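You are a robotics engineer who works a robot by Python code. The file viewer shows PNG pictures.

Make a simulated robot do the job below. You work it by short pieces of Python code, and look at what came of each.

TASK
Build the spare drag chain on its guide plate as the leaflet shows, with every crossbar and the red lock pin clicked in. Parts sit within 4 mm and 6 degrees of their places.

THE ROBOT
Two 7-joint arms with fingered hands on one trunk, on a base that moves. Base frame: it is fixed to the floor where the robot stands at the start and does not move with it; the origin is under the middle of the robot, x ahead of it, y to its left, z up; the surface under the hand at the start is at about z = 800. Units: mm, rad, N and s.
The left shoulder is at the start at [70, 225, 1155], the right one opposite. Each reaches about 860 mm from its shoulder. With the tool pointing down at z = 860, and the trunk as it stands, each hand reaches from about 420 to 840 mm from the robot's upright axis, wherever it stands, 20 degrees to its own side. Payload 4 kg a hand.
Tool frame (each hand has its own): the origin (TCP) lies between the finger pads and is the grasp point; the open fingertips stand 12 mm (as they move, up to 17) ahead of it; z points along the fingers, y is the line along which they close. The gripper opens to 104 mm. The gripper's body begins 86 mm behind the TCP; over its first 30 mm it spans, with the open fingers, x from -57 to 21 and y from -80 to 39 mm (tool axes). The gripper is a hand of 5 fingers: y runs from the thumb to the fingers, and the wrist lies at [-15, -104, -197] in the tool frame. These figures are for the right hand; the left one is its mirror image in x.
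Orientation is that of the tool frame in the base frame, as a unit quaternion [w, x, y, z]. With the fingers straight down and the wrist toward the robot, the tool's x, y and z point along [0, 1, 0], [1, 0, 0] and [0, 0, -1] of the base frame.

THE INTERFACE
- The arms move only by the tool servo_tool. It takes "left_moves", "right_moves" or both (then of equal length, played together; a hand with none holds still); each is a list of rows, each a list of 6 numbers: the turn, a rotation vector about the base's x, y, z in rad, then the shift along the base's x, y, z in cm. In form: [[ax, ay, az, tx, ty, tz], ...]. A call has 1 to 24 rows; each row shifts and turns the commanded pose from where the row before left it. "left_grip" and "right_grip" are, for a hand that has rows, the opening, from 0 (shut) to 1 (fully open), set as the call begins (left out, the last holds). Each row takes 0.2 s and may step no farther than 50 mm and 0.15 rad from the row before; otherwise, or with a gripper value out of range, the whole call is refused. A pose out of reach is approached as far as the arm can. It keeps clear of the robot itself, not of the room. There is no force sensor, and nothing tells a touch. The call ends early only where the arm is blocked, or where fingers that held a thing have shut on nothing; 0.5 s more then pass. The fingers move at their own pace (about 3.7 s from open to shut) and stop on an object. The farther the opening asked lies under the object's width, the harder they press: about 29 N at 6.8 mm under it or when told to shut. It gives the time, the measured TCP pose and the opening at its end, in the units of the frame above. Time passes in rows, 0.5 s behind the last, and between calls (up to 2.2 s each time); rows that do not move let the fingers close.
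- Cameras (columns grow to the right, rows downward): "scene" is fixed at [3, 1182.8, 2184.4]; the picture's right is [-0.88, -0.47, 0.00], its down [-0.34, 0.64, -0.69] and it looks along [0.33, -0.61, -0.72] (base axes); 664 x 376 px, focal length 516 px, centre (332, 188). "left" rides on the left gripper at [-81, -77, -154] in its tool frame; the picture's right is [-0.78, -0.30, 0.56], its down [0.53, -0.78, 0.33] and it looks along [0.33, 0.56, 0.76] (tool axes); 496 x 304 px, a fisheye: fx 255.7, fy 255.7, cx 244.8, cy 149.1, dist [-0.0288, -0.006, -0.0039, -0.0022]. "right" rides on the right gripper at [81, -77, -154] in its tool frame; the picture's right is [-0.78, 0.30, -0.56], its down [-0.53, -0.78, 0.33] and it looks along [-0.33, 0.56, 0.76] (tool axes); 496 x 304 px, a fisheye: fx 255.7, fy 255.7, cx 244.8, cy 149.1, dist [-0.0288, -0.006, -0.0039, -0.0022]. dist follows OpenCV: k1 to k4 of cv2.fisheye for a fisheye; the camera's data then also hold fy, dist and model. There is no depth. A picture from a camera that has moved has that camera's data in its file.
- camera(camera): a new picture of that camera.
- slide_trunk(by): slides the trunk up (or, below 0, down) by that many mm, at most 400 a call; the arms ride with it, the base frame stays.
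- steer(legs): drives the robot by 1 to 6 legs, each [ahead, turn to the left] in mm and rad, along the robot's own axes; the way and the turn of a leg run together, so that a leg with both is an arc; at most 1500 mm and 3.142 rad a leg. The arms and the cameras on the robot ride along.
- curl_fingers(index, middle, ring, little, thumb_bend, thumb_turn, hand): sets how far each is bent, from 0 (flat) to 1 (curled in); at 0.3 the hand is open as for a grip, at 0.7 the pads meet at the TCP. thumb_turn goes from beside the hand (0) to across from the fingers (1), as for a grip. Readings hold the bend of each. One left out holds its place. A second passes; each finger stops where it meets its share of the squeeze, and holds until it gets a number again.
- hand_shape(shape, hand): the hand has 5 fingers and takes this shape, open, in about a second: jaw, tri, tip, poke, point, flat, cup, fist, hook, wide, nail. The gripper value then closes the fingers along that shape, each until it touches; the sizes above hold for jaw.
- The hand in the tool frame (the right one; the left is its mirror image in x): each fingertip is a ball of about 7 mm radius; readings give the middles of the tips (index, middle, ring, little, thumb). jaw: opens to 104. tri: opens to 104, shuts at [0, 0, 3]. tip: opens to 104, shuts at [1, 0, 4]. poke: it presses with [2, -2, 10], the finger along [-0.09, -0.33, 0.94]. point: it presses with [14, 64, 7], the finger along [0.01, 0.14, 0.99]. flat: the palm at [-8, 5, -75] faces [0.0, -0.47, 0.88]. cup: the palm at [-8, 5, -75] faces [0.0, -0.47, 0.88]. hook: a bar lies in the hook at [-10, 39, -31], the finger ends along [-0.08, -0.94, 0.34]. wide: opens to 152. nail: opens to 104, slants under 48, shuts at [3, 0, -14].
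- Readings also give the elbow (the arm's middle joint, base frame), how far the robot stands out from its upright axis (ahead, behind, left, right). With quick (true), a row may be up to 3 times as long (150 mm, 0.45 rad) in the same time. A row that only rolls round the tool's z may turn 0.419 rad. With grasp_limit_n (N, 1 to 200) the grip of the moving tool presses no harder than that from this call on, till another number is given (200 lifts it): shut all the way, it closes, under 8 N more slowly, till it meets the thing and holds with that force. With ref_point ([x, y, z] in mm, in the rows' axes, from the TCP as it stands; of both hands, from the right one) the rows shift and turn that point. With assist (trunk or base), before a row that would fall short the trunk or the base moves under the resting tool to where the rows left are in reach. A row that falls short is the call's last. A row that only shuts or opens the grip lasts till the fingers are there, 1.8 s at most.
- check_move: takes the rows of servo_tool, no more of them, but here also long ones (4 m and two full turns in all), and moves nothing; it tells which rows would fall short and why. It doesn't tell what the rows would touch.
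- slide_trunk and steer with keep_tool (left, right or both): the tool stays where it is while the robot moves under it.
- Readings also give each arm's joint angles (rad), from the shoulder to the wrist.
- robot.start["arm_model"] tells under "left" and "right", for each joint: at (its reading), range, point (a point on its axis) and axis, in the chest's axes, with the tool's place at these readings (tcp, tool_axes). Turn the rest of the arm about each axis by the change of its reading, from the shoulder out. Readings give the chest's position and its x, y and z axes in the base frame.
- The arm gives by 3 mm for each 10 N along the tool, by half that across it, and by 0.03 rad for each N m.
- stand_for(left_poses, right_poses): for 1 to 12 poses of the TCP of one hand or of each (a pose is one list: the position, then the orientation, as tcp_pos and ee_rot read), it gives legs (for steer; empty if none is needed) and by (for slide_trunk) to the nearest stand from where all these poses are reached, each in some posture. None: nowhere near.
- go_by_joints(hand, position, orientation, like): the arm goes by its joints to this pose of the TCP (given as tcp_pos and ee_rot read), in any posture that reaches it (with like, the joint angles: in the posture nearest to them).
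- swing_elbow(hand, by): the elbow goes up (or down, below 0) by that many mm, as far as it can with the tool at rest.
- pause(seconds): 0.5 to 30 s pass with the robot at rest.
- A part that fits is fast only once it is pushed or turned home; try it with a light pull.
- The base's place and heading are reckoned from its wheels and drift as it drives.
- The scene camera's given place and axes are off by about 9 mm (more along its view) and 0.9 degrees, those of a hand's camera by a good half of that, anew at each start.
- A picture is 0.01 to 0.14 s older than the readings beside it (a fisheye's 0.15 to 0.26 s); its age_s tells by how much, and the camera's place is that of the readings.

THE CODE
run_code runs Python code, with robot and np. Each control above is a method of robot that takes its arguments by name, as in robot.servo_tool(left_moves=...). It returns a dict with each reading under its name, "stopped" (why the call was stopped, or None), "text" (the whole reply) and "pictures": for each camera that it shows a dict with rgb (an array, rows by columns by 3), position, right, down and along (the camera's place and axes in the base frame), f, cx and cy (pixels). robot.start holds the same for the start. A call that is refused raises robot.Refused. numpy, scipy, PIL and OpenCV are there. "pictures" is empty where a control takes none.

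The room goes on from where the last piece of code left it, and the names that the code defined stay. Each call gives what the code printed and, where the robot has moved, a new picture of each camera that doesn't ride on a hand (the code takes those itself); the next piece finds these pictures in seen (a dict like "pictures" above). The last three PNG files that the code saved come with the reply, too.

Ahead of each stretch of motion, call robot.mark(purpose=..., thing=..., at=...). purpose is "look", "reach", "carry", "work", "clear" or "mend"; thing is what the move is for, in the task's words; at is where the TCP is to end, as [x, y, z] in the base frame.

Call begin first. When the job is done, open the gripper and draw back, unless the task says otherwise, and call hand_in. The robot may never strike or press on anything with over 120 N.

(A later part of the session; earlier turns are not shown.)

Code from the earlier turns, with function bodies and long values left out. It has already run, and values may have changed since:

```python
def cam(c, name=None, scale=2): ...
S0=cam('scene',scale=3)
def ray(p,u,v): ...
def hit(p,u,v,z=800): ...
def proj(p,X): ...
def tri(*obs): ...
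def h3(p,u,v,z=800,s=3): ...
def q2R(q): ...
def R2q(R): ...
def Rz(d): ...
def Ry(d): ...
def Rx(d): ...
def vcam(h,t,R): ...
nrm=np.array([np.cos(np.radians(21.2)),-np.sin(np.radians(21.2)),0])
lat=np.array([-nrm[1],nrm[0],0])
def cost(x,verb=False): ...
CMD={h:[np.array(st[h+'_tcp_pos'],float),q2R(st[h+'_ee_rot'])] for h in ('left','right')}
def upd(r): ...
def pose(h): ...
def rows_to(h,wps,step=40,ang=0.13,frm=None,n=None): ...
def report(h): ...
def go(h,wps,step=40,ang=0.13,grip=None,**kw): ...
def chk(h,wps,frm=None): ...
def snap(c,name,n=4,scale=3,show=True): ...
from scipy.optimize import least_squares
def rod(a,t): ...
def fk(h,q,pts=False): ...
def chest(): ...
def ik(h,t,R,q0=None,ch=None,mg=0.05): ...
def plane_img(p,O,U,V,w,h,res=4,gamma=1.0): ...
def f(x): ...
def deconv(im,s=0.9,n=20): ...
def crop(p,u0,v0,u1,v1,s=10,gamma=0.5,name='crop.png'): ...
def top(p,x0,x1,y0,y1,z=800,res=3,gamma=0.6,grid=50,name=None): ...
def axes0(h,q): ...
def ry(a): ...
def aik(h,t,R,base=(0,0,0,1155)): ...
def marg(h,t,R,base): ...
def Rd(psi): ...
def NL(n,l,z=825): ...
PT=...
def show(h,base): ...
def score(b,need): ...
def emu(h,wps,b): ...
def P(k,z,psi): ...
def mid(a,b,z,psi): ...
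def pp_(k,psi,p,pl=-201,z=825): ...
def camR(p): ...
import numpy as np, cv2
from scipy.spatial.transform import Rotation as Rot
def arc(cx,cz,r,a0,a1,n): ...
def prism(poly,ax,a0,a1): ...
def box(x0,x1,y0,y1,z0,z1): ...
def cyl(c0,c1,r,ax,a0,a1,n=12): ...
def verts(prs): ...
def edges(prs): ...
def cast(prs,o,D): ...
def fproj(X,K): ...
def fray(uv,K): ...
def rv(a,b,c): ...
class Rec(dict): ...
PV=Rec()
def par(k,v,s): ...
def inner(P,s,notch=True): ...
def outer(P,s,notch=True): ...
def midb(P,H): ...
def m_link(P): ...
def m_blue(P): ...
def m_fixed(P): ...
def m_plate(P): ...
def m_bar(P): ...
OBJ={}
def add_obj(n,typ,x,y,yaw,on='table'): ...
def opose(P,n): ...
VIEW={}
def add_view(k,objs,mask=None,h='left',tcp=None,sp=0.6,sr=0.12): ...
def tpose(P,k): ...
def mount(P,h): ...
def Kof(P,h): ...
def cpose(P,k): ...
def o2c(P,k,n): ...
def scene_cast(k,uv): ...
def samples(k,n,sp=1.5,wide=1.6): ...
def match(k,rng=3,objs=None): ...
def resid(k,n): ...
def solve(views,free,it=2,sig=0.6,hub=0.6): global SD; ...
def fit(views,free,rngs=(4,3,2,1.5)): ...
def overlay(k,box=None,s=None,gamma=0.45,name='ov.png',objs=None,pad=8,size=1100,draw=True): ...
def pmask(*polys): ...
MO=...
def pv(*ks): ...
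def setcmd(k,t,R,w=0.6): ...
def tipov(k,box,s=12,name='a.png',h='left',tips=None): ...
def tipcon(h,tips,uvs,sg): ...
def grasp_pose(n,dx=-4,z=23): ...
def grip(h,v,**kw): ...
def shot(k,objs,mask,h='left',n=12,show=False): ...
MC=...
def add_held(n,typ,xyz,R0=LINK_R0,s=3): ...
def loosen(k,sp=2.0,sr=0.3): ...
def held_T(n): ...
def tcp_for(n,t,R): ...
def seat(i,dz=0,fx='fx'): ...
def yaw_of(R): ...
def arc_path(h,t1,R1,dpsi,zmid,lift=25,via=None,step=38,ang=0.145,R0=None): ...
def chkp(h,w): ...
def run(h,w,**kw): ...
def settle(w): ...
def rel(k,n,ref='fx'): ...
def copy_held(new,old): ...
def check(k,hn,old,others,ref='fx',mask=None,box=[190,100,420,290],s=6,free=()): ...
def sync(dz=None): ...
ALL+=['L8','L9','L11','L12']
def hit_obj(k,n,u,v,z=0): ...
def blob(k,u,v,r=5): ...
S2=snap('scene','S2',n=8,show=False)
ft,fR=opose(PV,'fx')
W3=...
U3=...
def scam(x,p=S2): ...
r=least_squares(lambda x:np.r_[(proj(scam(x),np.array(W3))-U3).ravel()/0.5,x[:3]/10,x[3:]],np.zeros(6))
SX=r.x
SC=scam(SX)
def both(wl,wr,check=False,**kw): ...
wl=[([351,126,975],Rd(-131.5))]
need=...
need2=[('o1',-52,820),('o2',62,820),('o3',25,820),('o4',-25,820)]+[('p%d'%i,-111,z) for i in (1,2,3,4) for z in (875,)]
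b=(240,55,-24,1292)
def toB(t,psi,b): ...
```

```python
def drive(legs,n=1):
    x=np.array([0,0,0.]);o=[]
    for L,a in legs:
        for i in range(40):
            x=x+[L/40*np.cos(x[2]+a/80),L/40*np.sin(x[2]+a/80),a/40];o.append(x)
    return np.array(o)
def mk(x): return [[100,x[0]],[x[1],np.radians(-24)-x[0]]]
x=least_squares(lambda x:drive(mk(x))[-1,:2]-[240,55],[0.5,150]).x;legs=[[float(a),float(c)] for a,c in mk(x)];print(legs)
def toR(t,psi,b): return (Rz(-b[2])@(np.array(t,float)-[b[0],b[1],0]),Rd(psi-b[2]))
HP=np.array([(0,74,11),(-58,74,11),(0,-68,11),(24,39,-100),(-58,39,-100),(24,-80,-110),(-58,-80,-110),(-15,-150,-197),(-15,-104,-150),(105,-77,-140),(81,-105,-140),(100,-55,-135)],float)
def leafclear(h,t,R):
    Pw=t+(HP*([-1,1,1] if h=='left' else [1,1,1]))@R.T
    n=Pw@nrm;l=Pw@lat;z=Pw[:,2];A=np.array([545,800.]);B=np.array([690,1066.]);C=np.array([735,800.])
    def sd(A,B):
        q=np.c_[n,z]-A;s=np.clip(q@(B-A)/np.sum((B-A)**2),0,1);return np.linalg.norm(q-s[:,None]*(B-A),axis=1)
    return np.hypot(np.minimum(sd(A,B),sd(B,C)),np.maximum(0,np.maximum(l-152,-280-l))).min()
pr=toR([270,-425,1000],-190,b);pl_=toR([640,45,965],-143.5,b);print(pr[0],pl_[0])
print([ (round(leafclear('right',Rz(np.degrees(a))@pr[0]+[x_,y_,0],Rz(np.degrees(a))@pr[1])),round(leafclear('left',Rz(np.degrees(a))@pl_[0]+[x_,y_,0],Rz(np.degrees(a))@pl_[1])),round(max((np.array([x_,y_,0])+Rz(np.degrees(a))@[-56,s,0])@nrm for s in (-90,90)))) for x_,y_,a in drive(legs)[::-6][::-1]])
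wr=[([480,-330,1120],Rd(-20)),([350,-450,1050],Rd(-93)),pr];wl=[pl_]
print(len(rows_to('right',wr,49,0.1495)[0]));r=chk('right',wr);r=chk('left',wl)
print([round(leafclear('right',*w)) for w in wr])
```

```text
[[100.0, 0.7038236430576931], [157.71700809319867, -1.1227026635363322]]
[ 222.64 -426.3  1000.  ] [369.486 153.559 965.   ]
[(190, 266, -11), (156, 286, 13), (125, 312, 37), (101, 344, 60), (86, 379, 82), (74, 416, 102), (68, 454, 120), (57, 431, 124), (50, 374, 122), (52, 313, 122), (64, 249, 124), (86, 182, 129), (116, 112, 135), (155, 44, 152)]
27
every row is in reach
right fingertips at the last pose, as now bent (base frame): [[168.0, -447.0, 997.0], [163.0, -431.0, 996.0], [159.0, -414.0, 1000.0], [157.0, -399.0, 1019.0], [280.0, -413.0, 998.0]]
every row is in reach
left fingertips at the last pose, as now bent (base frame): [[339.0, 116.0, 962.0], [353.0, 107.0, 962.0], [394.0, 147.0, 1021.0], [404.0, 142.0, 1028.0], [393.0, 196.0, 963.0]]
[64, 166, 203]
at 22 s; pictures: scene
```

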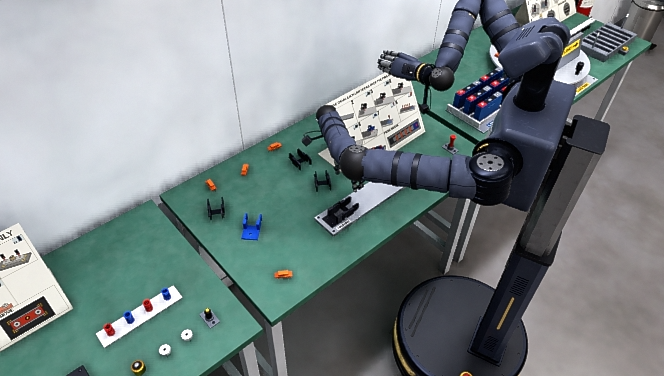

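```python
pl_=toR([640,75,975],-143.5,b)
wr=[([475,-335,1130],Rd(-20)),([345,-455,1055],Rd(-93)),([195,-440,1005],Rd(-166))];wl=[pl_]
assert chk('right',wr)['text'].startswith('every')
robot.mark(purpose='reach',thing='second chain link',at=[640,75,975])
r=both(wl,wr);print(r['right_elbow'],r['left_elbow'],r['stands out'],r['right_joint angles'],r['chest position'])
```

```text
right hand would fall short: row 8, 9 (row 8: joint 3, 6 at its end (1 is at the shoulder); short by 35.0 mm and 0.262 rad; another posture of the arm reaches the last pose; with assist the robot looks for a place from which the rows are in reach)
right fingertips at the last pose, as now bent (base frame): [[141.0, -461.0, 1002.0], [136.0, -444.0, 1001.0], [132.0, -428.0, 1005.0], [130.0, -413.0, 1024.0], [253.0, -427.0, 1003.0]]
Traceback (most recent call last):
  File "code34", line 4, in <module>
    assert chk('right',wr)['text'].startswith('every')
           ~~~~~~~~~~~~~~~~~~~~~~~~~~~~~~~~~~^^^^^^^^^
AssertionError
at 22 s; pictures: scene
```

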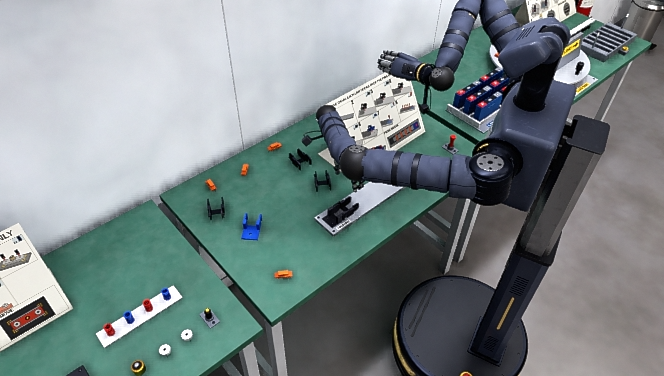

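```python
for pr in (([400,-420,1120],Rd(-45)),([380,-460,1120],Rd(-55)),([420,-400,1130],Rd(-35))):
    print(min(leafclear('right',Rz(np.degrees(a))@pr[0]+[x_,y_,0],Rz(np.degrees(a))@pr[1]) for x_,y_,a in drive(legs)))
    for psi in (-160,-190):
        w=[toB([475,-320,1160],-15,b),(Rz(b[2])@pr[0]+[b[0],b[1],0],Rz(b[2])@pr[1]),([365,-440,990],Rd(-125)),P('pin',900,psi),P('pin',860,psi),P('pin',895,psi),P('hole',895,psi),P('hole',860,psi)]
        w[0]=(w[0][0],Rz(b[2])@Rot.from_rotvec(0.55*Rot.from_matrix(pr[1]@CMD['right'][1].T).as_rotvec()).as_matrix()@CMD['right'][1])
        emu('right',w,b)
```

```text
43.001165063748225
9 every row is in reach
10 every row is in reach
43.000047473288305
8 every row is in reach
9 every row is in reach
53.00746061719056
9 every row is in reach
10 every row is in reach
at 22 s; pictures: scene
```

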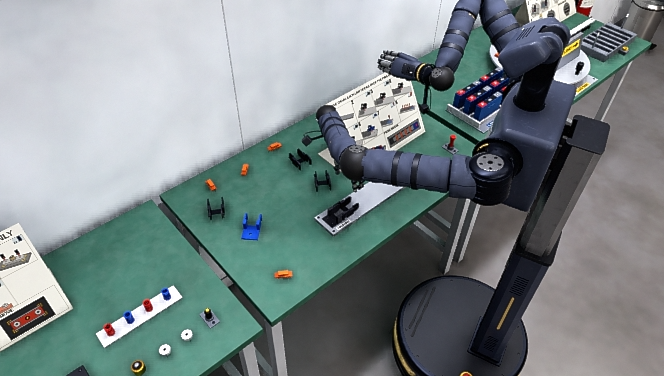

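```python
print(min(leafclear('right',Rz(np.degrees(a))@CMD['right'][0]+[x_,y_,0],Rz(np.degrees(a))@CMD['right'][1]) for x_,y_,a in drive(legs)))
robot.mark(purpose='reach',thing='second chain link',at=[640,75,975])
r=go('left',wl,step=45,ang=0.148)
before={h:[CMD[h][0].copy(),CMD[h][1].copy()] for h in CMD}
r=upd(robot.steer(legs=legs));print(r['text']);sync()
```

```text
144.34134850778477
left t 24.4 pos [357.1 180.  976.7] err [-0.183 -0.966  1.7  ] rot err deg [-0.309 -0.274  0.316] open 82.6 stopped None
time: 29.8
left_tcp_pos: [640.7, 65.5, 977.2]
left_ee_rot: [0.003, 0.889, -0.459, 0.001]
left_opening: 82.6
left_shape: tri
left_bend: [0.39, 0.39, 0.95, 0.96, 0.38, 0.98]
left_fingertips: [[-8.0, 47.2, 3.9], [9.0, 48.1, 3.6], [25.0, -6.7, -55.2], [36.6, -8.4, -61.8], [-0.4, -49.0, 3.0]]
left_joint angles: [1.395, 1.066, -1.744, 2.028, 1.993, -1.073, -1.333]
left_elbow: [673.4, 408.5, 1257.1]
right_tcp_pos: [591.5, -342.1, 1220.3]
right_ee_rot: [0.41, 0.659, 0.551, -0.306]
right_opening: 103.6
right_shape: jaw
right_bend: [0.3, 0.3, 0.3, 0.3, 0.3, 0.97]
right_fingertips: [[5.1, 58.0, 3.0], [-11.2, 59.8, 3.6], [-28.1, 59.0, 0.1], [-43.6, 57.3, -19.6], [0.2, -59.2, 1.5]]
right_joint angles: [2.232, 0.51, -2.159, 2.402, -2.381, 1.831, -1.974]
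right_elbow: [362.7, -411.8, 1463.9]
trunk travel left (down, up): [-785.0, 155.0]
robot x, y, heading: [237.9, 53.5, -0.444]
stands out: [553.0, 270.0, 575.0, 446.0]
chest position: [240.6, 56.4, 1289.7]
chest axes: [[0.9044, -0.4266, -0.0004], [0.4266, 0.9044, -0.0001], [0.0004, -0.0001, 1.0]]
at 30 s; pictures: scene
```

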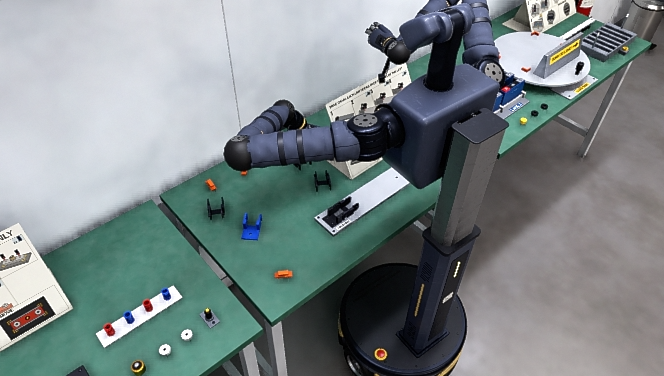

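```python
hd=-25.25
for h in CMD:
    tt=Rz(hd)@before[h][0];print(pose(h)[0]-tt)
off=np.mean([pose(h)[0]-Rz(hd)@before[h][0] for h in CMD],0);off[2]=0
for h in CMD: CMD[h]=[Rz(hd)@before[h][0]+off,Rz(hd)@before[h][1]]
BASE=(off[0],off[1],hd,1290)
for k in VIEW: VIEW[k]['ep']='E0'
par('E0.x',0,15);par('E0.y',0,15);par('E0.a',0,2)
def tpose(P,k):
    v=VIEW[k];t,R=v['t']+[P[k+'.dx'],P[k+'.dy'],P[k+'.dz']],rv(P[k+'.rx'],P[k+'.ry'],P[k+'.rz'])@v['R']
    if 'ep' in v:
        e=v['ep'];E=rv(0,0,P[e+'.a']);c=np.array([600,100,0.]);return E@(t-c)+c+[P[e+'.x'],P[e+'.y'],0],E@R
    return t,R
shot('L13',['fx','pl','c1','l2'],MO,show=True);loosen('L13',10,1.5)
fit(['L13'],lambda q:q in('L13.dx','L13.dy','L13.rz'),(10,8,6,4,3,2));pv('L13.')
overlay('L13',[0,0,496,304],3,name='a.png');
```

```text
[240.359  54.231   2.2  ]
[240.881  54.531   0.468]
L13 {'fx': (245, 0.17), 'pl': (352, 0.24), 'c1': (242, 0.16), 'l2': (230, 0.18)}
L13.dx=-2.49(0.05), L13.rx=0.00(0.00), L13.dy=-1.20(0.08), L13.ry=0.00(0.00), L13.dz=0.00(0.00), L13.rz=0.36(0.03)
at 30 s; pictures: L13.png, a.png
```

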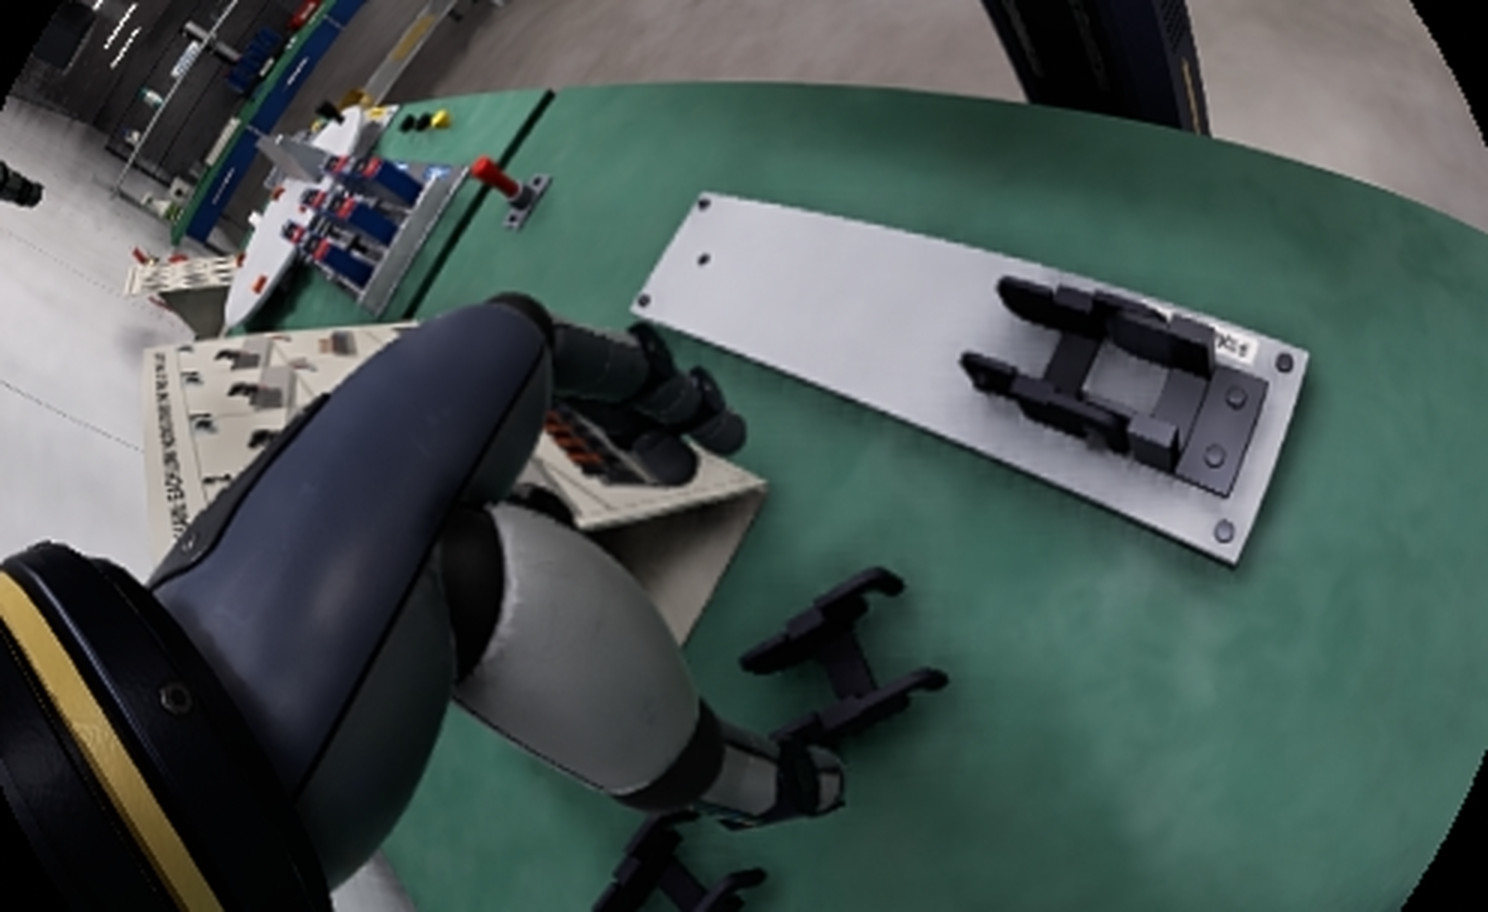

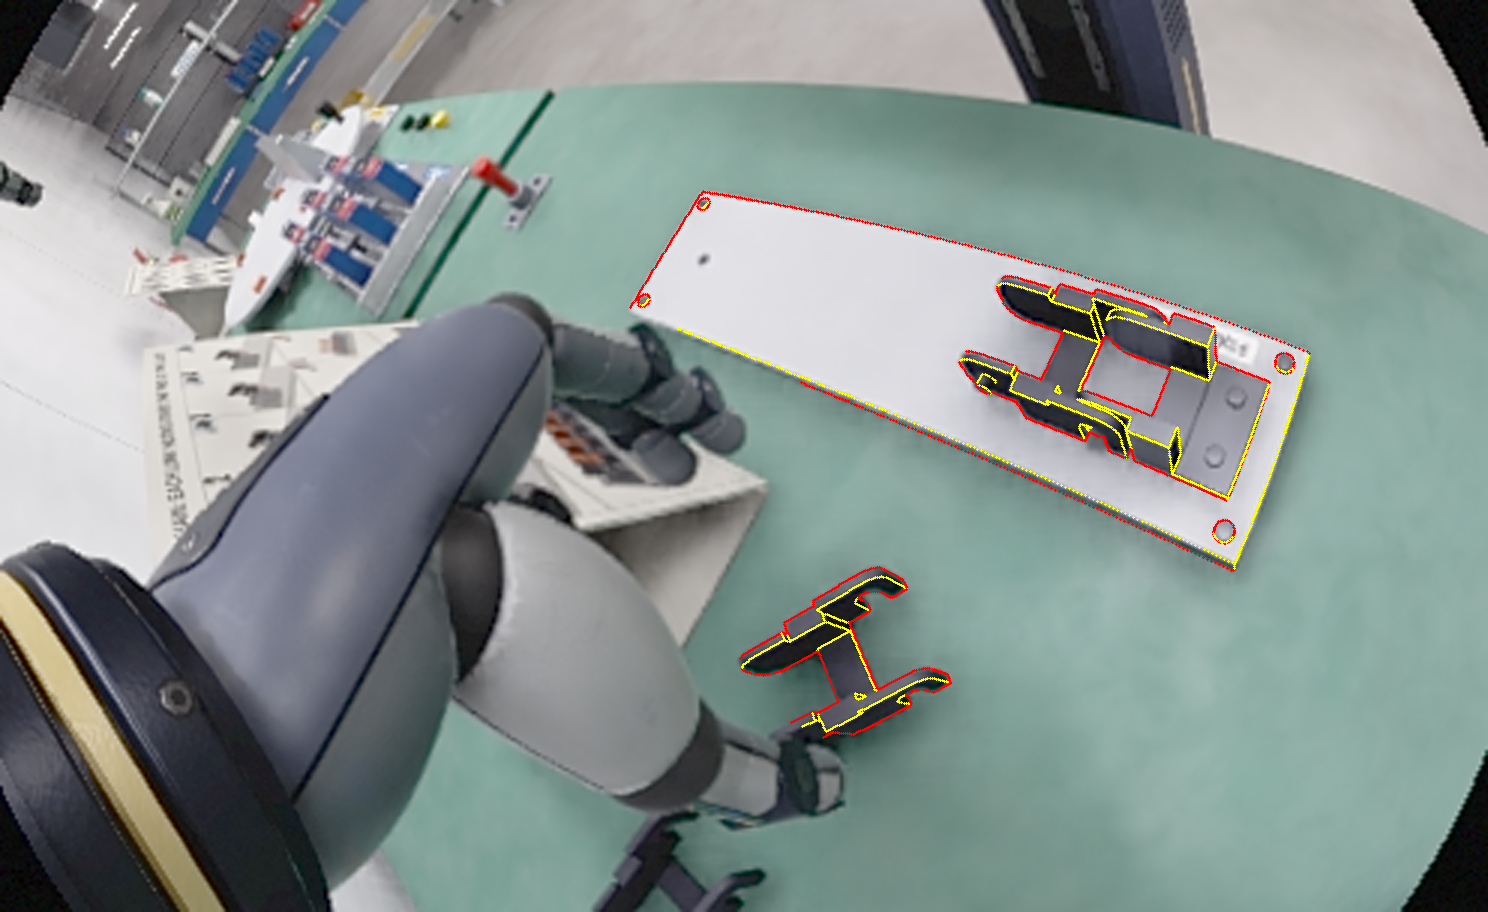

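```python
def fit(views,free,rngs=(4,3,2,1.5),verb=None):
    for r in rngs:
        for k in views: match(k,r)
        solve(views,free,hub=max(0.4,r/4))
    for k in (views[-1:] if verb is None else verb): print(k,{n:(len(c['w']),round(float(np.median(np.abs(resid(k,n)))),2)) for n,c in VIEW[k]['cor'].items()})
VIEW['L13']['objs'].append('l3');loosen('L13',0.7,0.15);ALL.append('L13')
par('xp',28,0.5)
fit(ALL,lambda k:True,(2,1.5,1.5));pv('E0.','fx.','l2.','l3.','zt','px1','sx1','xp');pv('L13.')
print('hole',hit_obj('L13','fx',*blob('L13',703/3,260/3,4)))
def hit_w(k,u,v,z):
    c,C,K=cpose(PV,k);D=C@fray(np.array([u,v],float),K);return c+D*(z-c[2])/D[2]
q=hit_w('L13',767/3,485/3,801);print('leaflet corner',q@nrm,q@lat)
t,R=grasp_pose('l2',z=22);print(t,yaw_of(R),leafclear('left',t,R))
w=[(t+[-2,22,85],R,40),(t+[0,0,48],R,40),(t+[0,0,8],R,20),(t,R)]
print([round(leafclear('left',*a[:2])) for a in w])
robot.mark(purpose='reach',thing='second chain link',at=t.tolist())
assert min(leafclear('left',*a[:2]) for a in w)>-1 and q@lat<150
```

```text
L13 {'fx': (242, 0.16), 'pl': (338, 0.16), 'c1': (238, 0.14), 'l2': (225, 0.17), 'l3': (117, 0.11)}
xp=27.92(0.17), px1=351.76(1.09), sx1=341.81(1.00), zt=798.76(0.97), fx.x=524.38(0.84), fx.y=154.64(0.86), fx.a=-111.17(0.25), l2.x=650.13(0.89), l2.y=12.35(0.94), l2.a=-53.60(0.28), l3.x=783.41(1.15), l3.y=-48.64(1.33), l3.a=-24.84(0.35), E0.x=2.80(0.93), E0.y=1.30(0.93), E0.a=-0.31(0.17)
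L13.dx=-0.10(0.70), L13.rx=-0.05(0.10), L13.dy=0.00(0.70), L13.ry=-0.05(0.09), L13.dz=0.22(0.40), L13.rz=0.01(0.15)
hole [311.13   -0.027   0.   ]
leaflet corner 542.6019661289233 150.77038489708886
[647.754  15.571 820.757] -143.59579743010056 35.04786167670352
[23, 28, 34, 35]
Traceback (most recent call last):
  File "code38", line 18, in <module>
    assert min(leafclear('left',*a[:2]) for a in w)>-1 and q@lat<150
           ^^^^^^^^^^^^^^^^^^^^^^^^^^^^^^^^^^^^^^^^^^^^^^^^^^^^^^^^^
AssertionError
at 30 s; pictures: none, as the robot has not moved
```

```python
w[0]=(t+[-2,30,85],R,40)
run('left',w)
grip('left',0.0,grasp_limit_n=15)
add_held('h2','link',[4,-1,22]);shot('L14',['fx','pl','c1','h2'],MC)
fit(['L14'],lambda q:q.split('.')[0] in('L14','h2'),(4,3,2,1.5));pv('h2.');pv('L14.');ALL.append('L14')
overlay('L14',[150,0,496,304],4,name='a.png');
```

```text
4 every row is in reach
left t 31.6 pos [647.4  14.1 822.4] err [-0.354 -1.471  1.643] rot err deg [-0.102  0.052  0.363] open 82.6 stopped None
left t 33.9 pos [647.3  14.5 822.7] err [-0.454 -1.071  1.943] rot err deg [-0.205  0.103  0.363] open 48.8 stopped None
[[-9.2, 30.4, 4.3], [8.1, 30.1, 2.3], [25.6, -7.0, -60.3], [35.9, -7.0, -66.0], [-0.2, -34.6, 3.0]]
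L14 {'fx': (277, 0.16), 'pl': (494, 0.22), 'c1': (265, 0.17), 'h2': (257, 0.21)}
h2.x=3.88(0.14), h2.rx=0.57(0.22), h2.y=-2.09(0.25), h2.ry=-0.49(0.31), h2.z=22.79(0.33), h2.rz=0.05(0.14)
L14.dx=-0.61(0.10), L14.rx=-0.03(0.05), L14.dy=-0.04(0.12), L14.ry=0.10(0.07), L14.dz=-0.15(0.21), L14.rz=0.12(0.04)
at 34 s; pictures: scene, a.png
```

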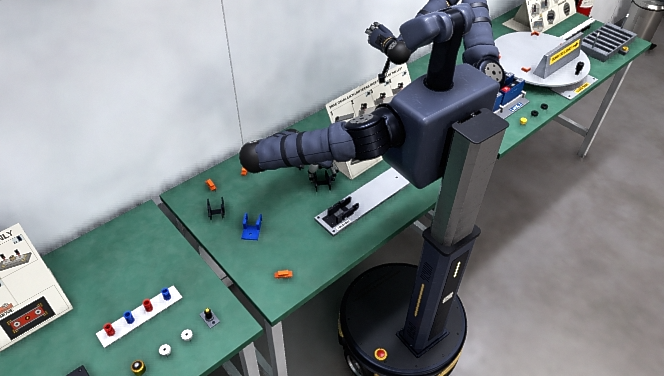

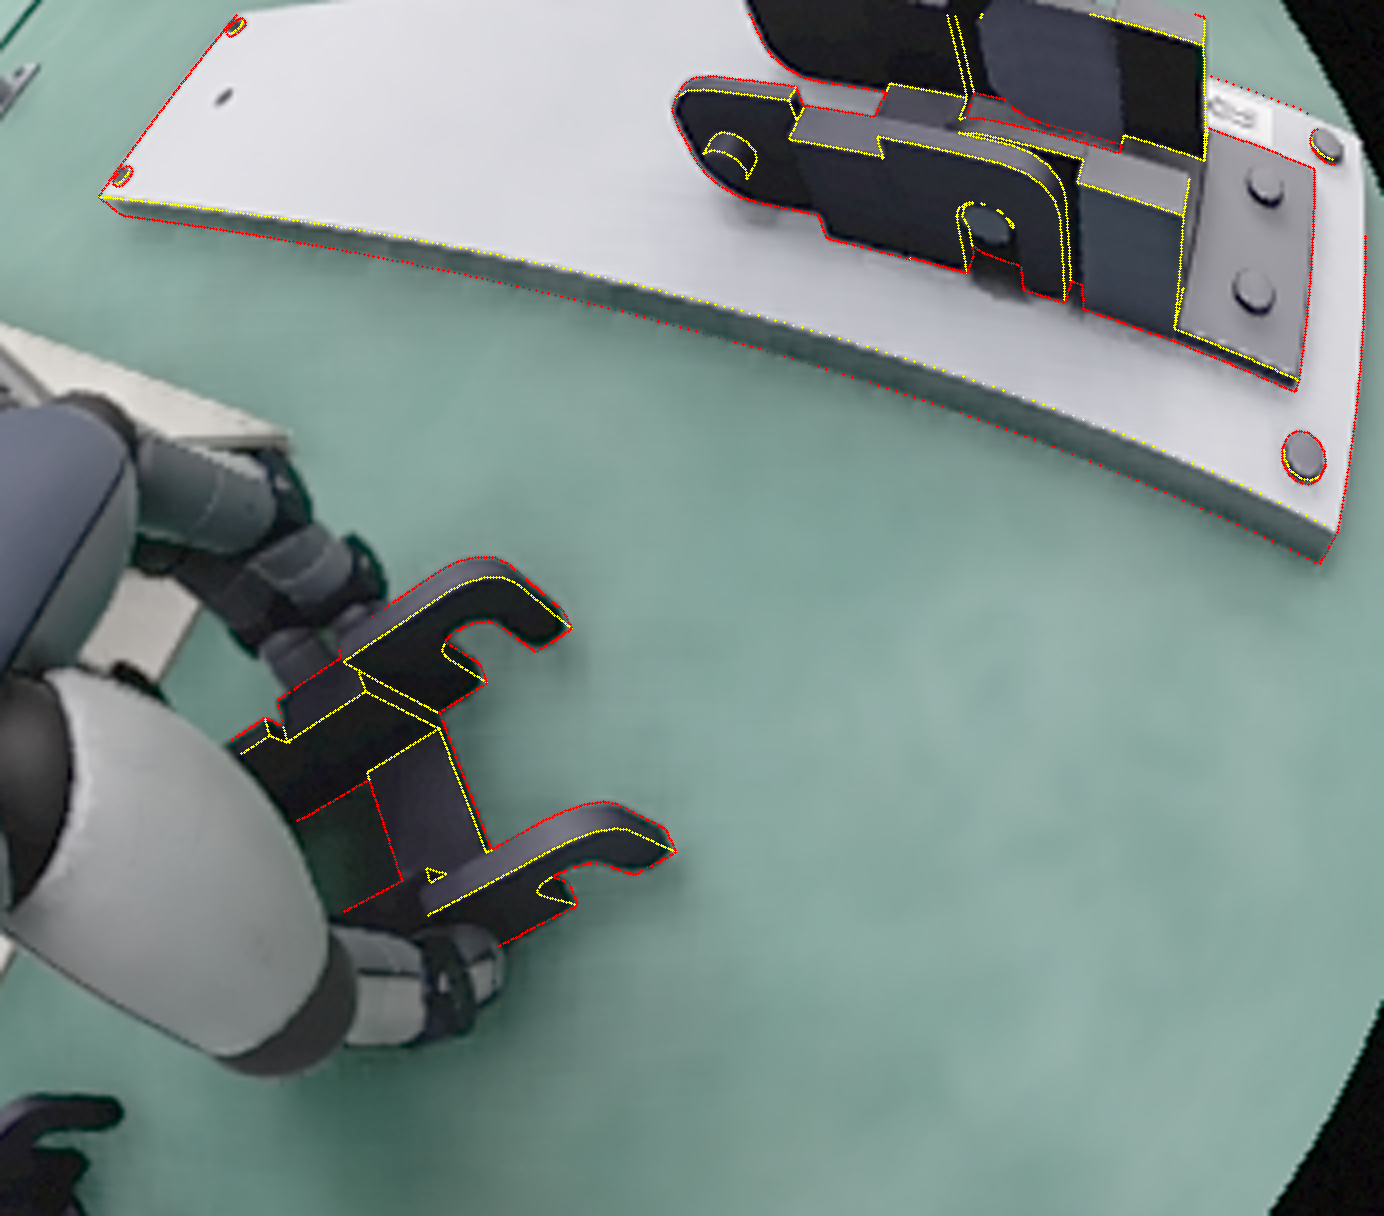

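```python
t,R=tcp_for('h2',*seat(2,50))
w=arc_path('left',t,R,-57,900,via=[580,60,900])+[(t+[0,0,-3],R),(t+[0,0,-3],R)]
print([round(leafclear('left',*a[:2])) for a in w])
robot.mark(purpose='carry',thing='second chain link',at=tcp_for('h2',*seat(2))[0].tolist())
r=run('left',w);print(r['left_joint angles'])
check('L15','h2b','h2',['fx','pl','c1'],box=[190,70,496,304],s=5);print(rel('L15','c1'))
```

```text
[34, 33, 8, 33, 77, 92, 101, 113, 106, 105, 105]
11 every row is in reach
left t 36.4 pos [481.4  54.3 884.3] err [-2.261 -0.378  1.951] rot err deg [-0.051  0.333  0.095] open 48.2 stopped None
[1.222, 0.574, -1.95, 2.089, 1.71, -1.211, -1.651]
L15 {'fx': (334, 0.13), 'pl': (274, 0.13), 'c1': (365, 0.16), 'h2b': (314, 0.21)}
h2b.x=3.45(0.12), h2b.rx=-0.28(0.16), h2b.y=-2.20(0.17), h2b.ry=-1.37(0.25), h2b.z=23.20(0.27), h2b.rz=-0.62(0.12)
L15.dx=-0.92(0.12), L15.rx=-0.10(0.07), L15.dy=0.11(0.10), L15.ry=0.31(0.09), L15.dz=0.18(0.16), L15.rz=-0.14(0.05)
rel (array([112.231,  -1.677,  47.521]), array([-1.236,  0.589,  0.504]))
(array([55.619,  0.304, -0.   ]), array([-0.   , -0.   , -0.087]))
at 36 s; pictures: scene, a.png
```

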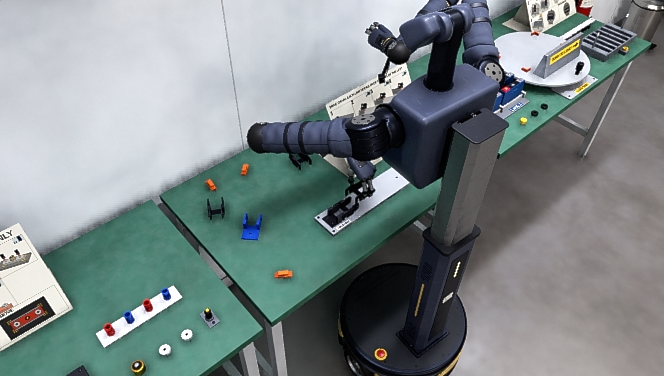

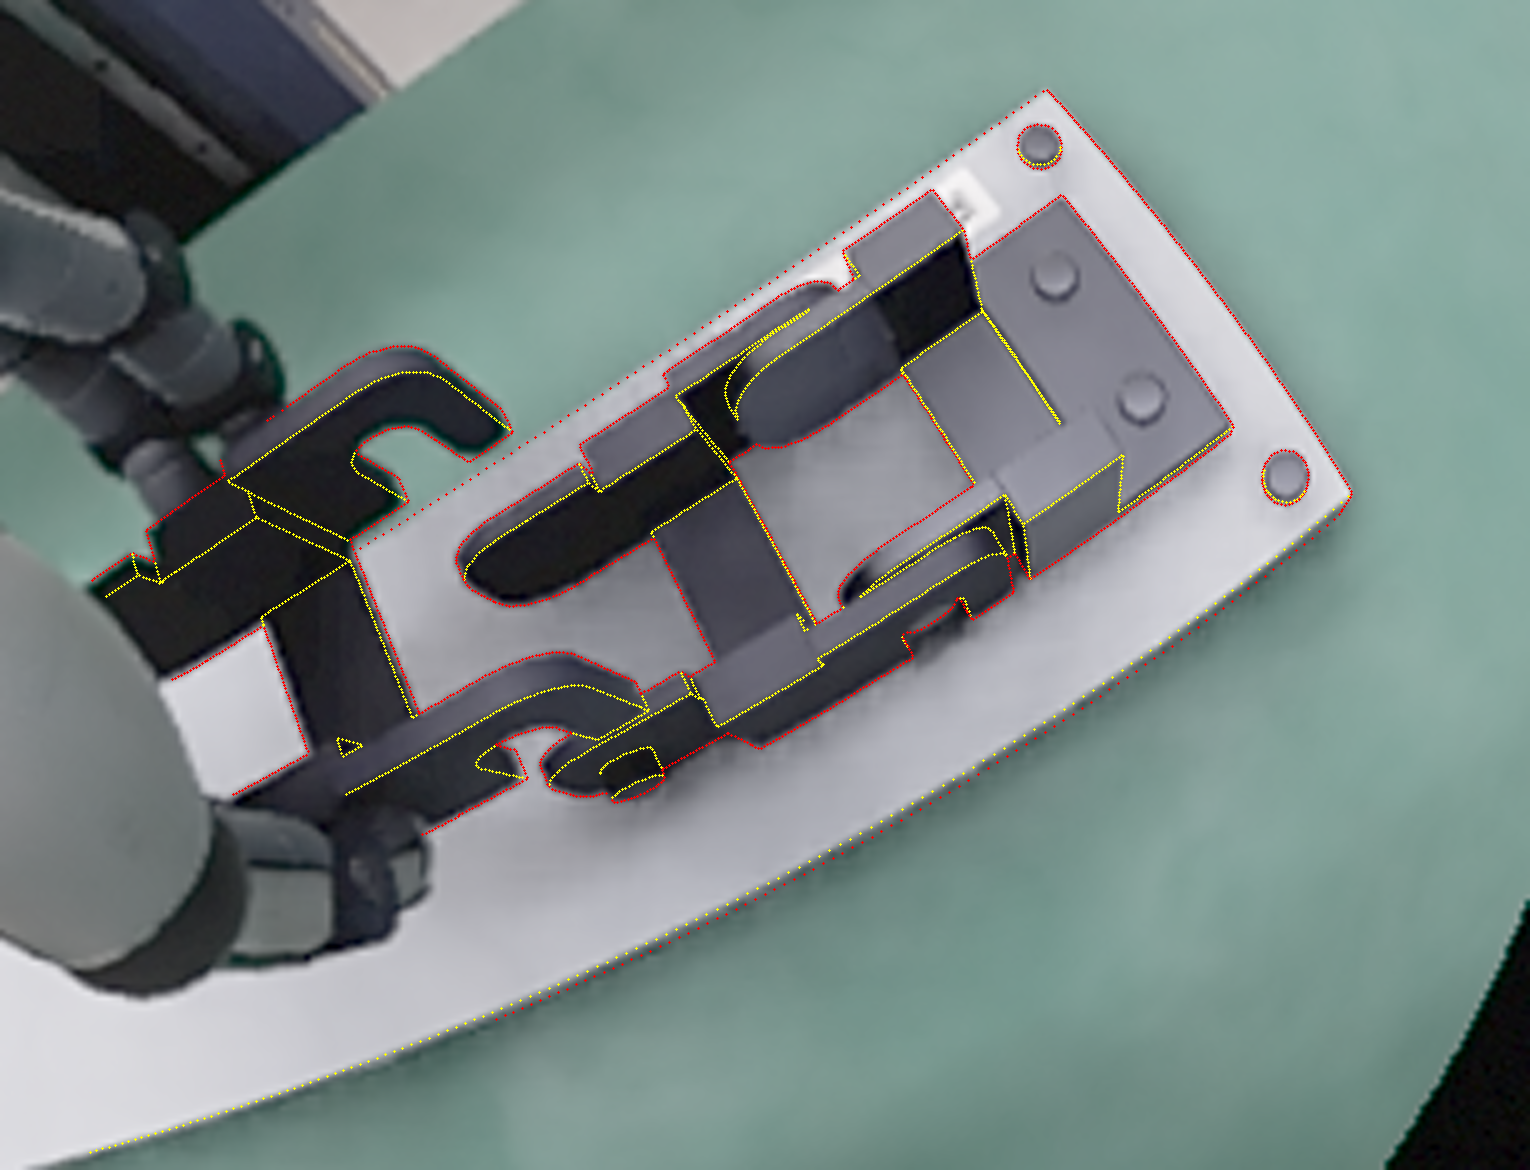

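```python
def corrected(k,hn,xyz,yaw=0,h='left',ref='fx',g=1.0):
    ft,fR=opose(PV,ref);d,a=rel(k,hn,ref)
    cur_t=ft+fR@d;cur_R=fR@rv(*a);des_t=ft+fR@np.array(xyz,float);des_R=fR@rv(0,0,yaw)
    D=Rot.from_rotvec(g*Rot.from_matrix(des_R@cur_R.T).as_rotvec()).as_matrix();t,R=VIEW[k]['cmd']
    return des_t+D@(t-cur_t),D@R
t,R=corrected('L15','h2b',[111.9,0.2,37])
go('left',[(t+[0,0,2],R),(t,R),(t,R)])
check('L16','h2c','h2b',['fx','pl','c1'],s=0)
```

```text
left t 37.3 pos [483.4  54.5 874. ] err [-1.804 -0.185  2.226] rot err deg [-0.221  0.336  0.031] open 48.2 stopped None
L16 {'fx': (345, 0.13), 'pl': (275, 0.15), 'c1': (359, 0.17), 'h2c': (292, 0.2)}
h2c.x=3.43(0.12), h2c.rx=-0.28(0.16), h2c.y=-2.22(0.17), h2c.ry=-1.34(0.26), h2c.z=23.19(0.28), h2c.rz=-0.65(0.14)
L16.dx=0.52(0.11), L16.rx=-0.13(0.07), L16.dy=0.96(0.08), L16.ry=0.29(0.09), L16.dz=0.74(0.15), L16.rz=-0.12(0.05)
rel (array([110.462,   1.375,  37.893]), array([ 0.168, -0.067,  0.068]))
at 37 s; pictures: scene
```

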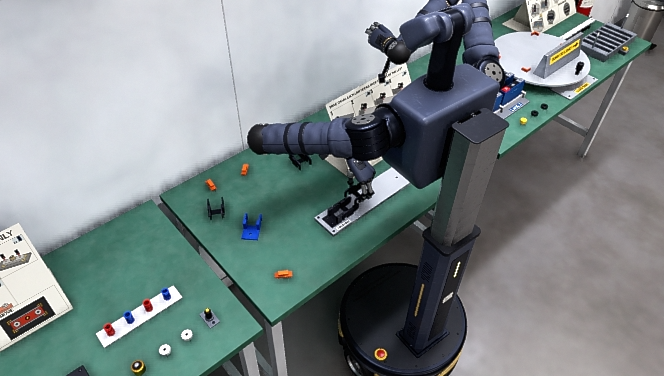

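```python
def wait(s=0.5): upd(robot.pause(seconds=s))
wait();report('left')
check('L17','h2d','h2c',['fx','pl','c1'],s=0)
```

```text
left t 37.8 pos [483.5  54.5 873.7] err [-1.704 -0.185  1.926] rot err deg [-0.221  0.336  0.031] open 48.2 stopped None
L17 {'fx': (348, 0.14), 'pl': (273, 0.14), 'c1': (365, 0.15), 'h2d': (297, 0.2)}
h2d.x=3.39(0.12), h2d.rx=-0.28(0.16), h2d.y=-2.24(0.17), h2d.ry=-1.34(0.26), h2d.z=23.13(0.27), h2d.rz=-0.64(0.14)
L17.dx=-0.10(0.11), L17.rx=-0.14(0.07), L17.dy=0.78(0.08), L17.ry=0.30(0.09), L17.dz=0.37(0.15), L17.rz=-0.12(0.05)
rel (array([110.823,   0.932,  37.459]), array([ 0.161, -0.091,  0.057]))
at 38 s; pictures: scene
```

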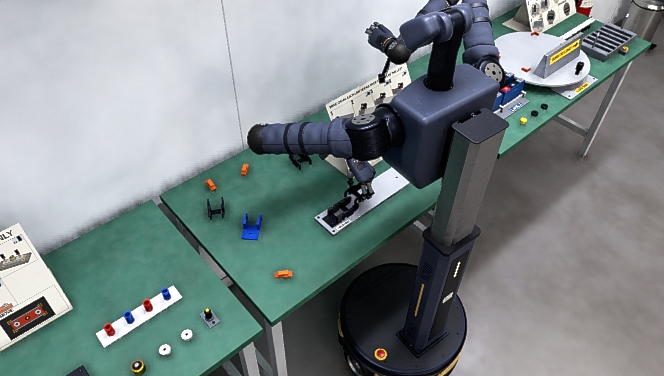

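```python
ft,fR=opose(PV,'fx')
t,R=CMD['left'];t=t+fR@[0.9,-0.55,0]
go('left',[(t+[0,0,-1],R),(t+[0,0,-3],R),(t+[0,0,-19],R,4.5)])
def copy_obj(new,old):
    add_obj(new,OBJ[old]['typ'],PV[old+'.x'],PV[old+'.y'],PV[old+'.a'],OBJ[old]['on'])
copy_obj('c1b','c1')
check('L18','h2e','h2d',['fx','pl','c1b'],free=['c1b'],s=0);print(rel('L18','c1b'))
```

```text
left t 39.3 pos [483.   53.8 855.6] err [-1.366 -0.244  2.826] rot err deg [-0.221  0.336  0.031] open 48.1 stopped None
L18 {'fx': (362, 0.12), 'pl': (291, 0.16), 'c1b': (351, 0.17), 'h2e': (266, 0.2)}
h2e.x=3.53(0.13), h2e.rx=0.09(0.20), h2e.y=-2.50(0.19), h2e.ry=-1.56(0.31), h2e.z=22.74(0.28), h2e.rz=0.10(0.18)
L18.dx=-0.18(0.12), L18.rx=-0.06(0.09), L18.dy=0.95(0.11), L18.ry=0.16(0.09), L18.dz=3.25(0.22), L18.rz=-0.06(0.06)
rel (array([111.735,   1.113,  21.685]), array([ 0.599,  0.256, -0.63 ]))
(array([55.541,  0.526, -0.   ]), array([ 0.   , -0.   ,  0.127]))
at 39 s; pictures: scene
```

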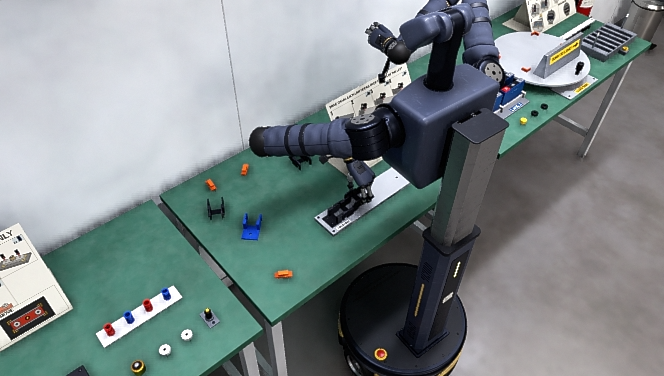

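```python
t,R=CMD['left'];t=t+fR@[0,-0.5,0]
go('left',settle([(t+[0,0,-6],R,3)]))
check('L19','h2f','h2e',['fx','pl','c1b'],free=['c1b'],box=[190,70,496,304],s=5);print(rel('L19','c1b'))
```

```text
left t 40.2 pos [482.7  53.3 847.9] err [-1.199 -0.925  1.126] rot err deg [-0.221  0.336  0.031] open 48.1 stopped None
L19 {'fx': (408, 0.15), 'pl': (316, 0.17), 'c1b': (361, 0.16), 'h2f': (232, 0.17)}
h2f.x=3.62(0.17), h2f.rx=-0.02(0.26), h2f.y=-2.34(0.29), h2f.ry=-1.34(0.35), h2f.z=23.00(0.40), h2f.rz=-0.14(0.22)
L19.dx=-0.15(0.10), L19.rx=0.03(0.09), L19.dy=1.48(0.09), L19.ry=0.23(0.08), L19.dz=1.42(0.22), L19.rz=-0.16(0.05)
rel (array([111.513,   0.128,  13.001]), array([ 0.388,  0.112, -0.471]))
(array([55.455,  0.746, -0.   ]), array([ 0.  ,  0.  , -0.01]))
at 40 s; pictures: scene, a.png
```

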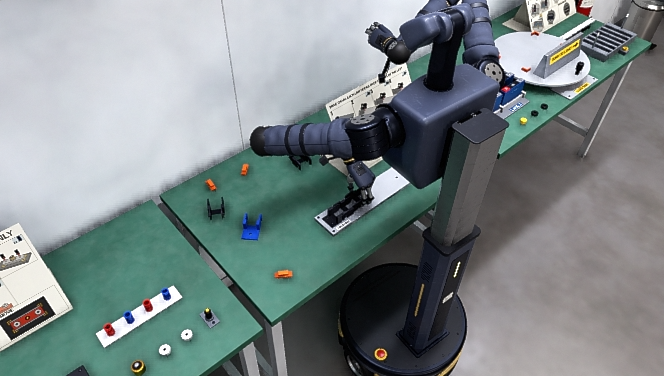

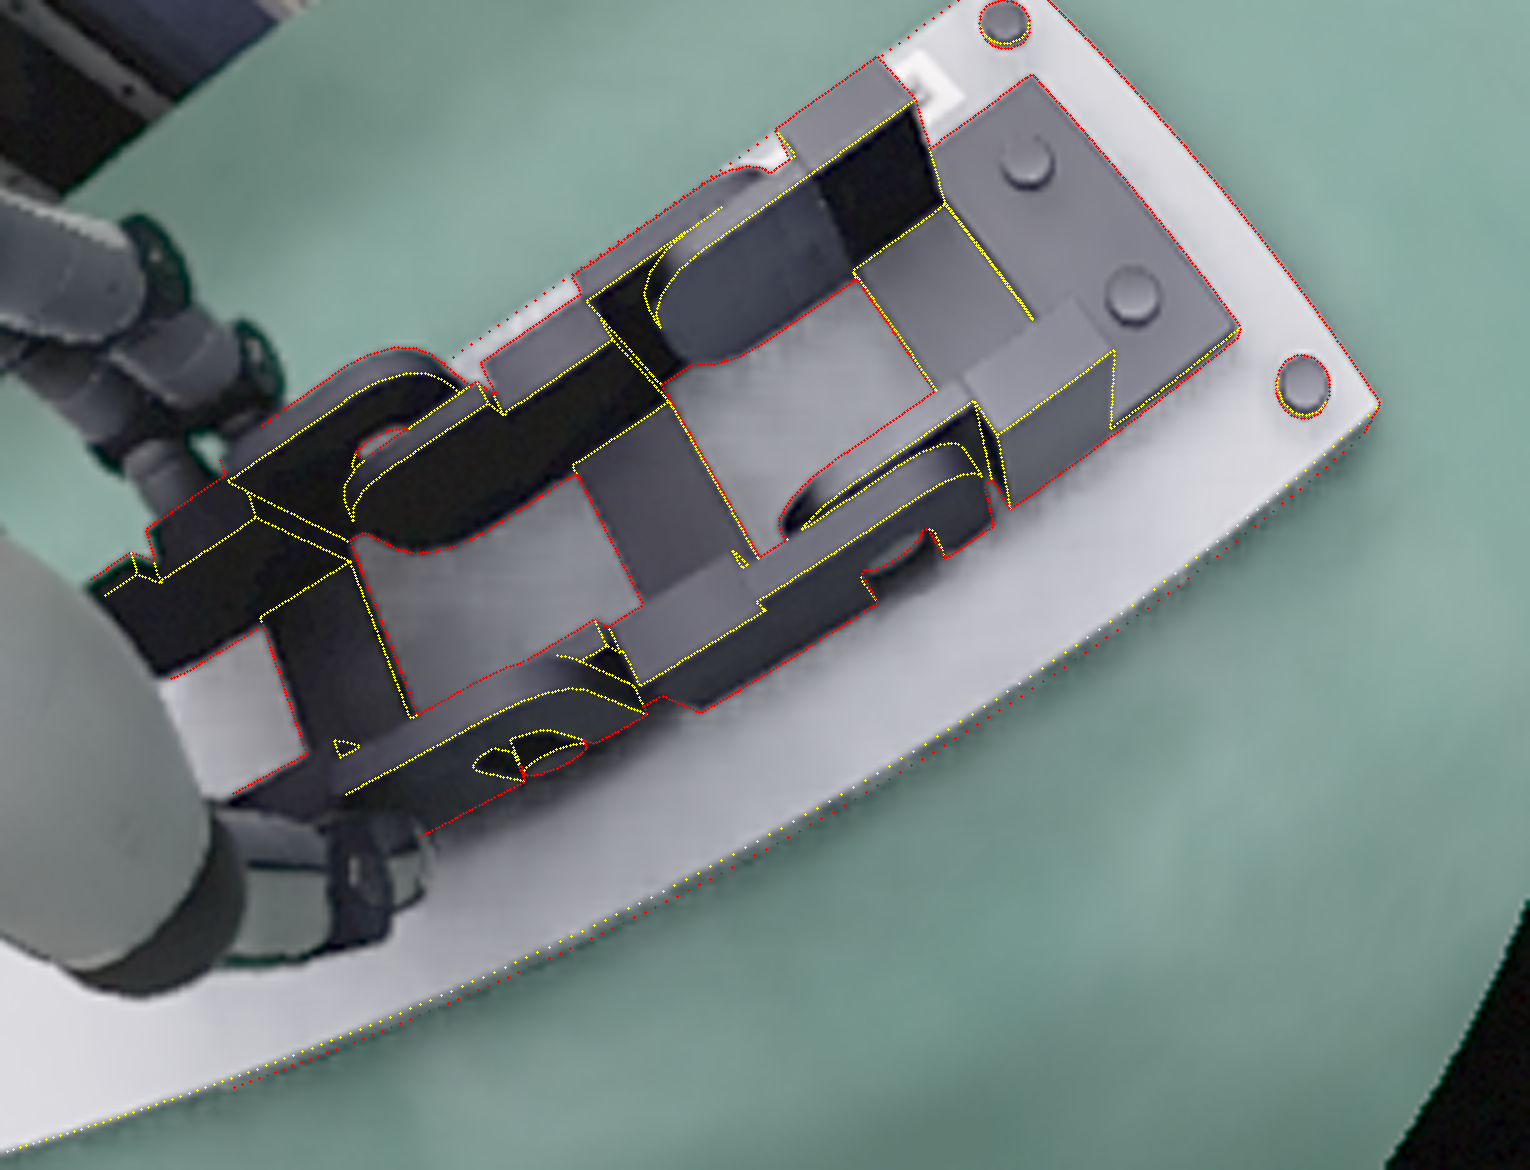

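```python
t,R=CMD['left'];t=t+fR@[0.3,0,0]
go('left',[(t+[0,0,-13.3],R,4.5)])
robot.mark(purpose='clear',thing='second chain link',at=(CMD['left'][0]+[0,0,40]).tolist())
grip('left',0.78)
add_obj('c2','link',*seat(2)[0][:2],PV['fx.a'],'plate');copy_obj('c1c','c1b')
shot('L20',['fx','pl','c1c','c2'],MO)
fit(['L20'],lambda q:q.split('.')[0] in('L20','c1c','c2'),(3,2,1.5));print(rel('L20','c1c'),rel('L20','c2'))
ALL+=['L17','L20'];fit(ALL,lambda k:True,(1.5,1.5));pv('E0.','fx.','l3.','zt');pv('L20.','L17.','L14.','L13.')
overlay('L20',[190,50,496,304],5,name='a.png');
```

```text
left t 41.1 pos [482.4  54.4 836. ] err [-1.391  0.455  2.526] rot err deg [-0.221  0.337  0.126] open 47.9 stopped None
left t 42.6 pos [483.1  54.1 834.7] err [-0.691  0.155  1.226] rot err deg [-0.221  0.336  0.031] open 81.8 stopped None
[[-8.9, 48.0, 3.5], [9.7, 46.6, 3.7], [25.5, -6.3, -56.9], [35.8, -8.4, -62.8], [-0.6, -48.2, 2.9]]
L20 {'fx': (435, 0.15), 'pl': (305, 0.15), 'c1c': (417, 0.16), 'c2': (202, 0.22)}
(array([56.014,  0.475, -0.   ]), array([-0.   ,  0.   , -0.456])) (array([112.242,   0.562,  -0.   ]), array([-0. , -0. , -0.3]))
L20 {'fx': (438, 0.14), 'pl': (306, 0.11), 'c1c': (416, 0.15), 'c2': (205, 0.22)}
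zt=798.74(0.91), fx.x=524.64(0.45), fx.y=154.36(0.44), fx.a=-111.05(0.19), l3.x=784.08(0.87), l3.y=-48.43(1.05), l3.a=-24.76(0.31), E0.x=2.99(0.62), E0.y=1.00(0.60), E0.a=-0.28(0.09)
L13.dx=0.08(0.41), L13.rx=-0.00(0.09), L13.dy=-0.22(0.43), L13.ry=-0.12(0.08), L13.dz=0.12(0.39), L13.rz=0.03(0.08), L14.dx=-0.14(0.40), L14.rx=0.01(0.07), L14.dy=-0.16(0.41), L14.ry=0.03(0.08), L14.dz=-0.14(0.32), L14.rz=0.13(0.08), L17.dx=0.25(0.42), L17.rx=-0.09(0.09), L17.dy=0.35(0.43), L17.ry=0.24(0.10), L17.dz=0.16(0.29), L17.rz=-0.08(0.09), L20.dx=-0.04(0.41), L20.rx=0.02(0.08), L20.dy=0.27(0.42), L20.ry=0.15(0.07), L20.dz=0.31(0.28), L20.rz=-0.10(0.08)
at 43 s; pictures: scene, a.png
```

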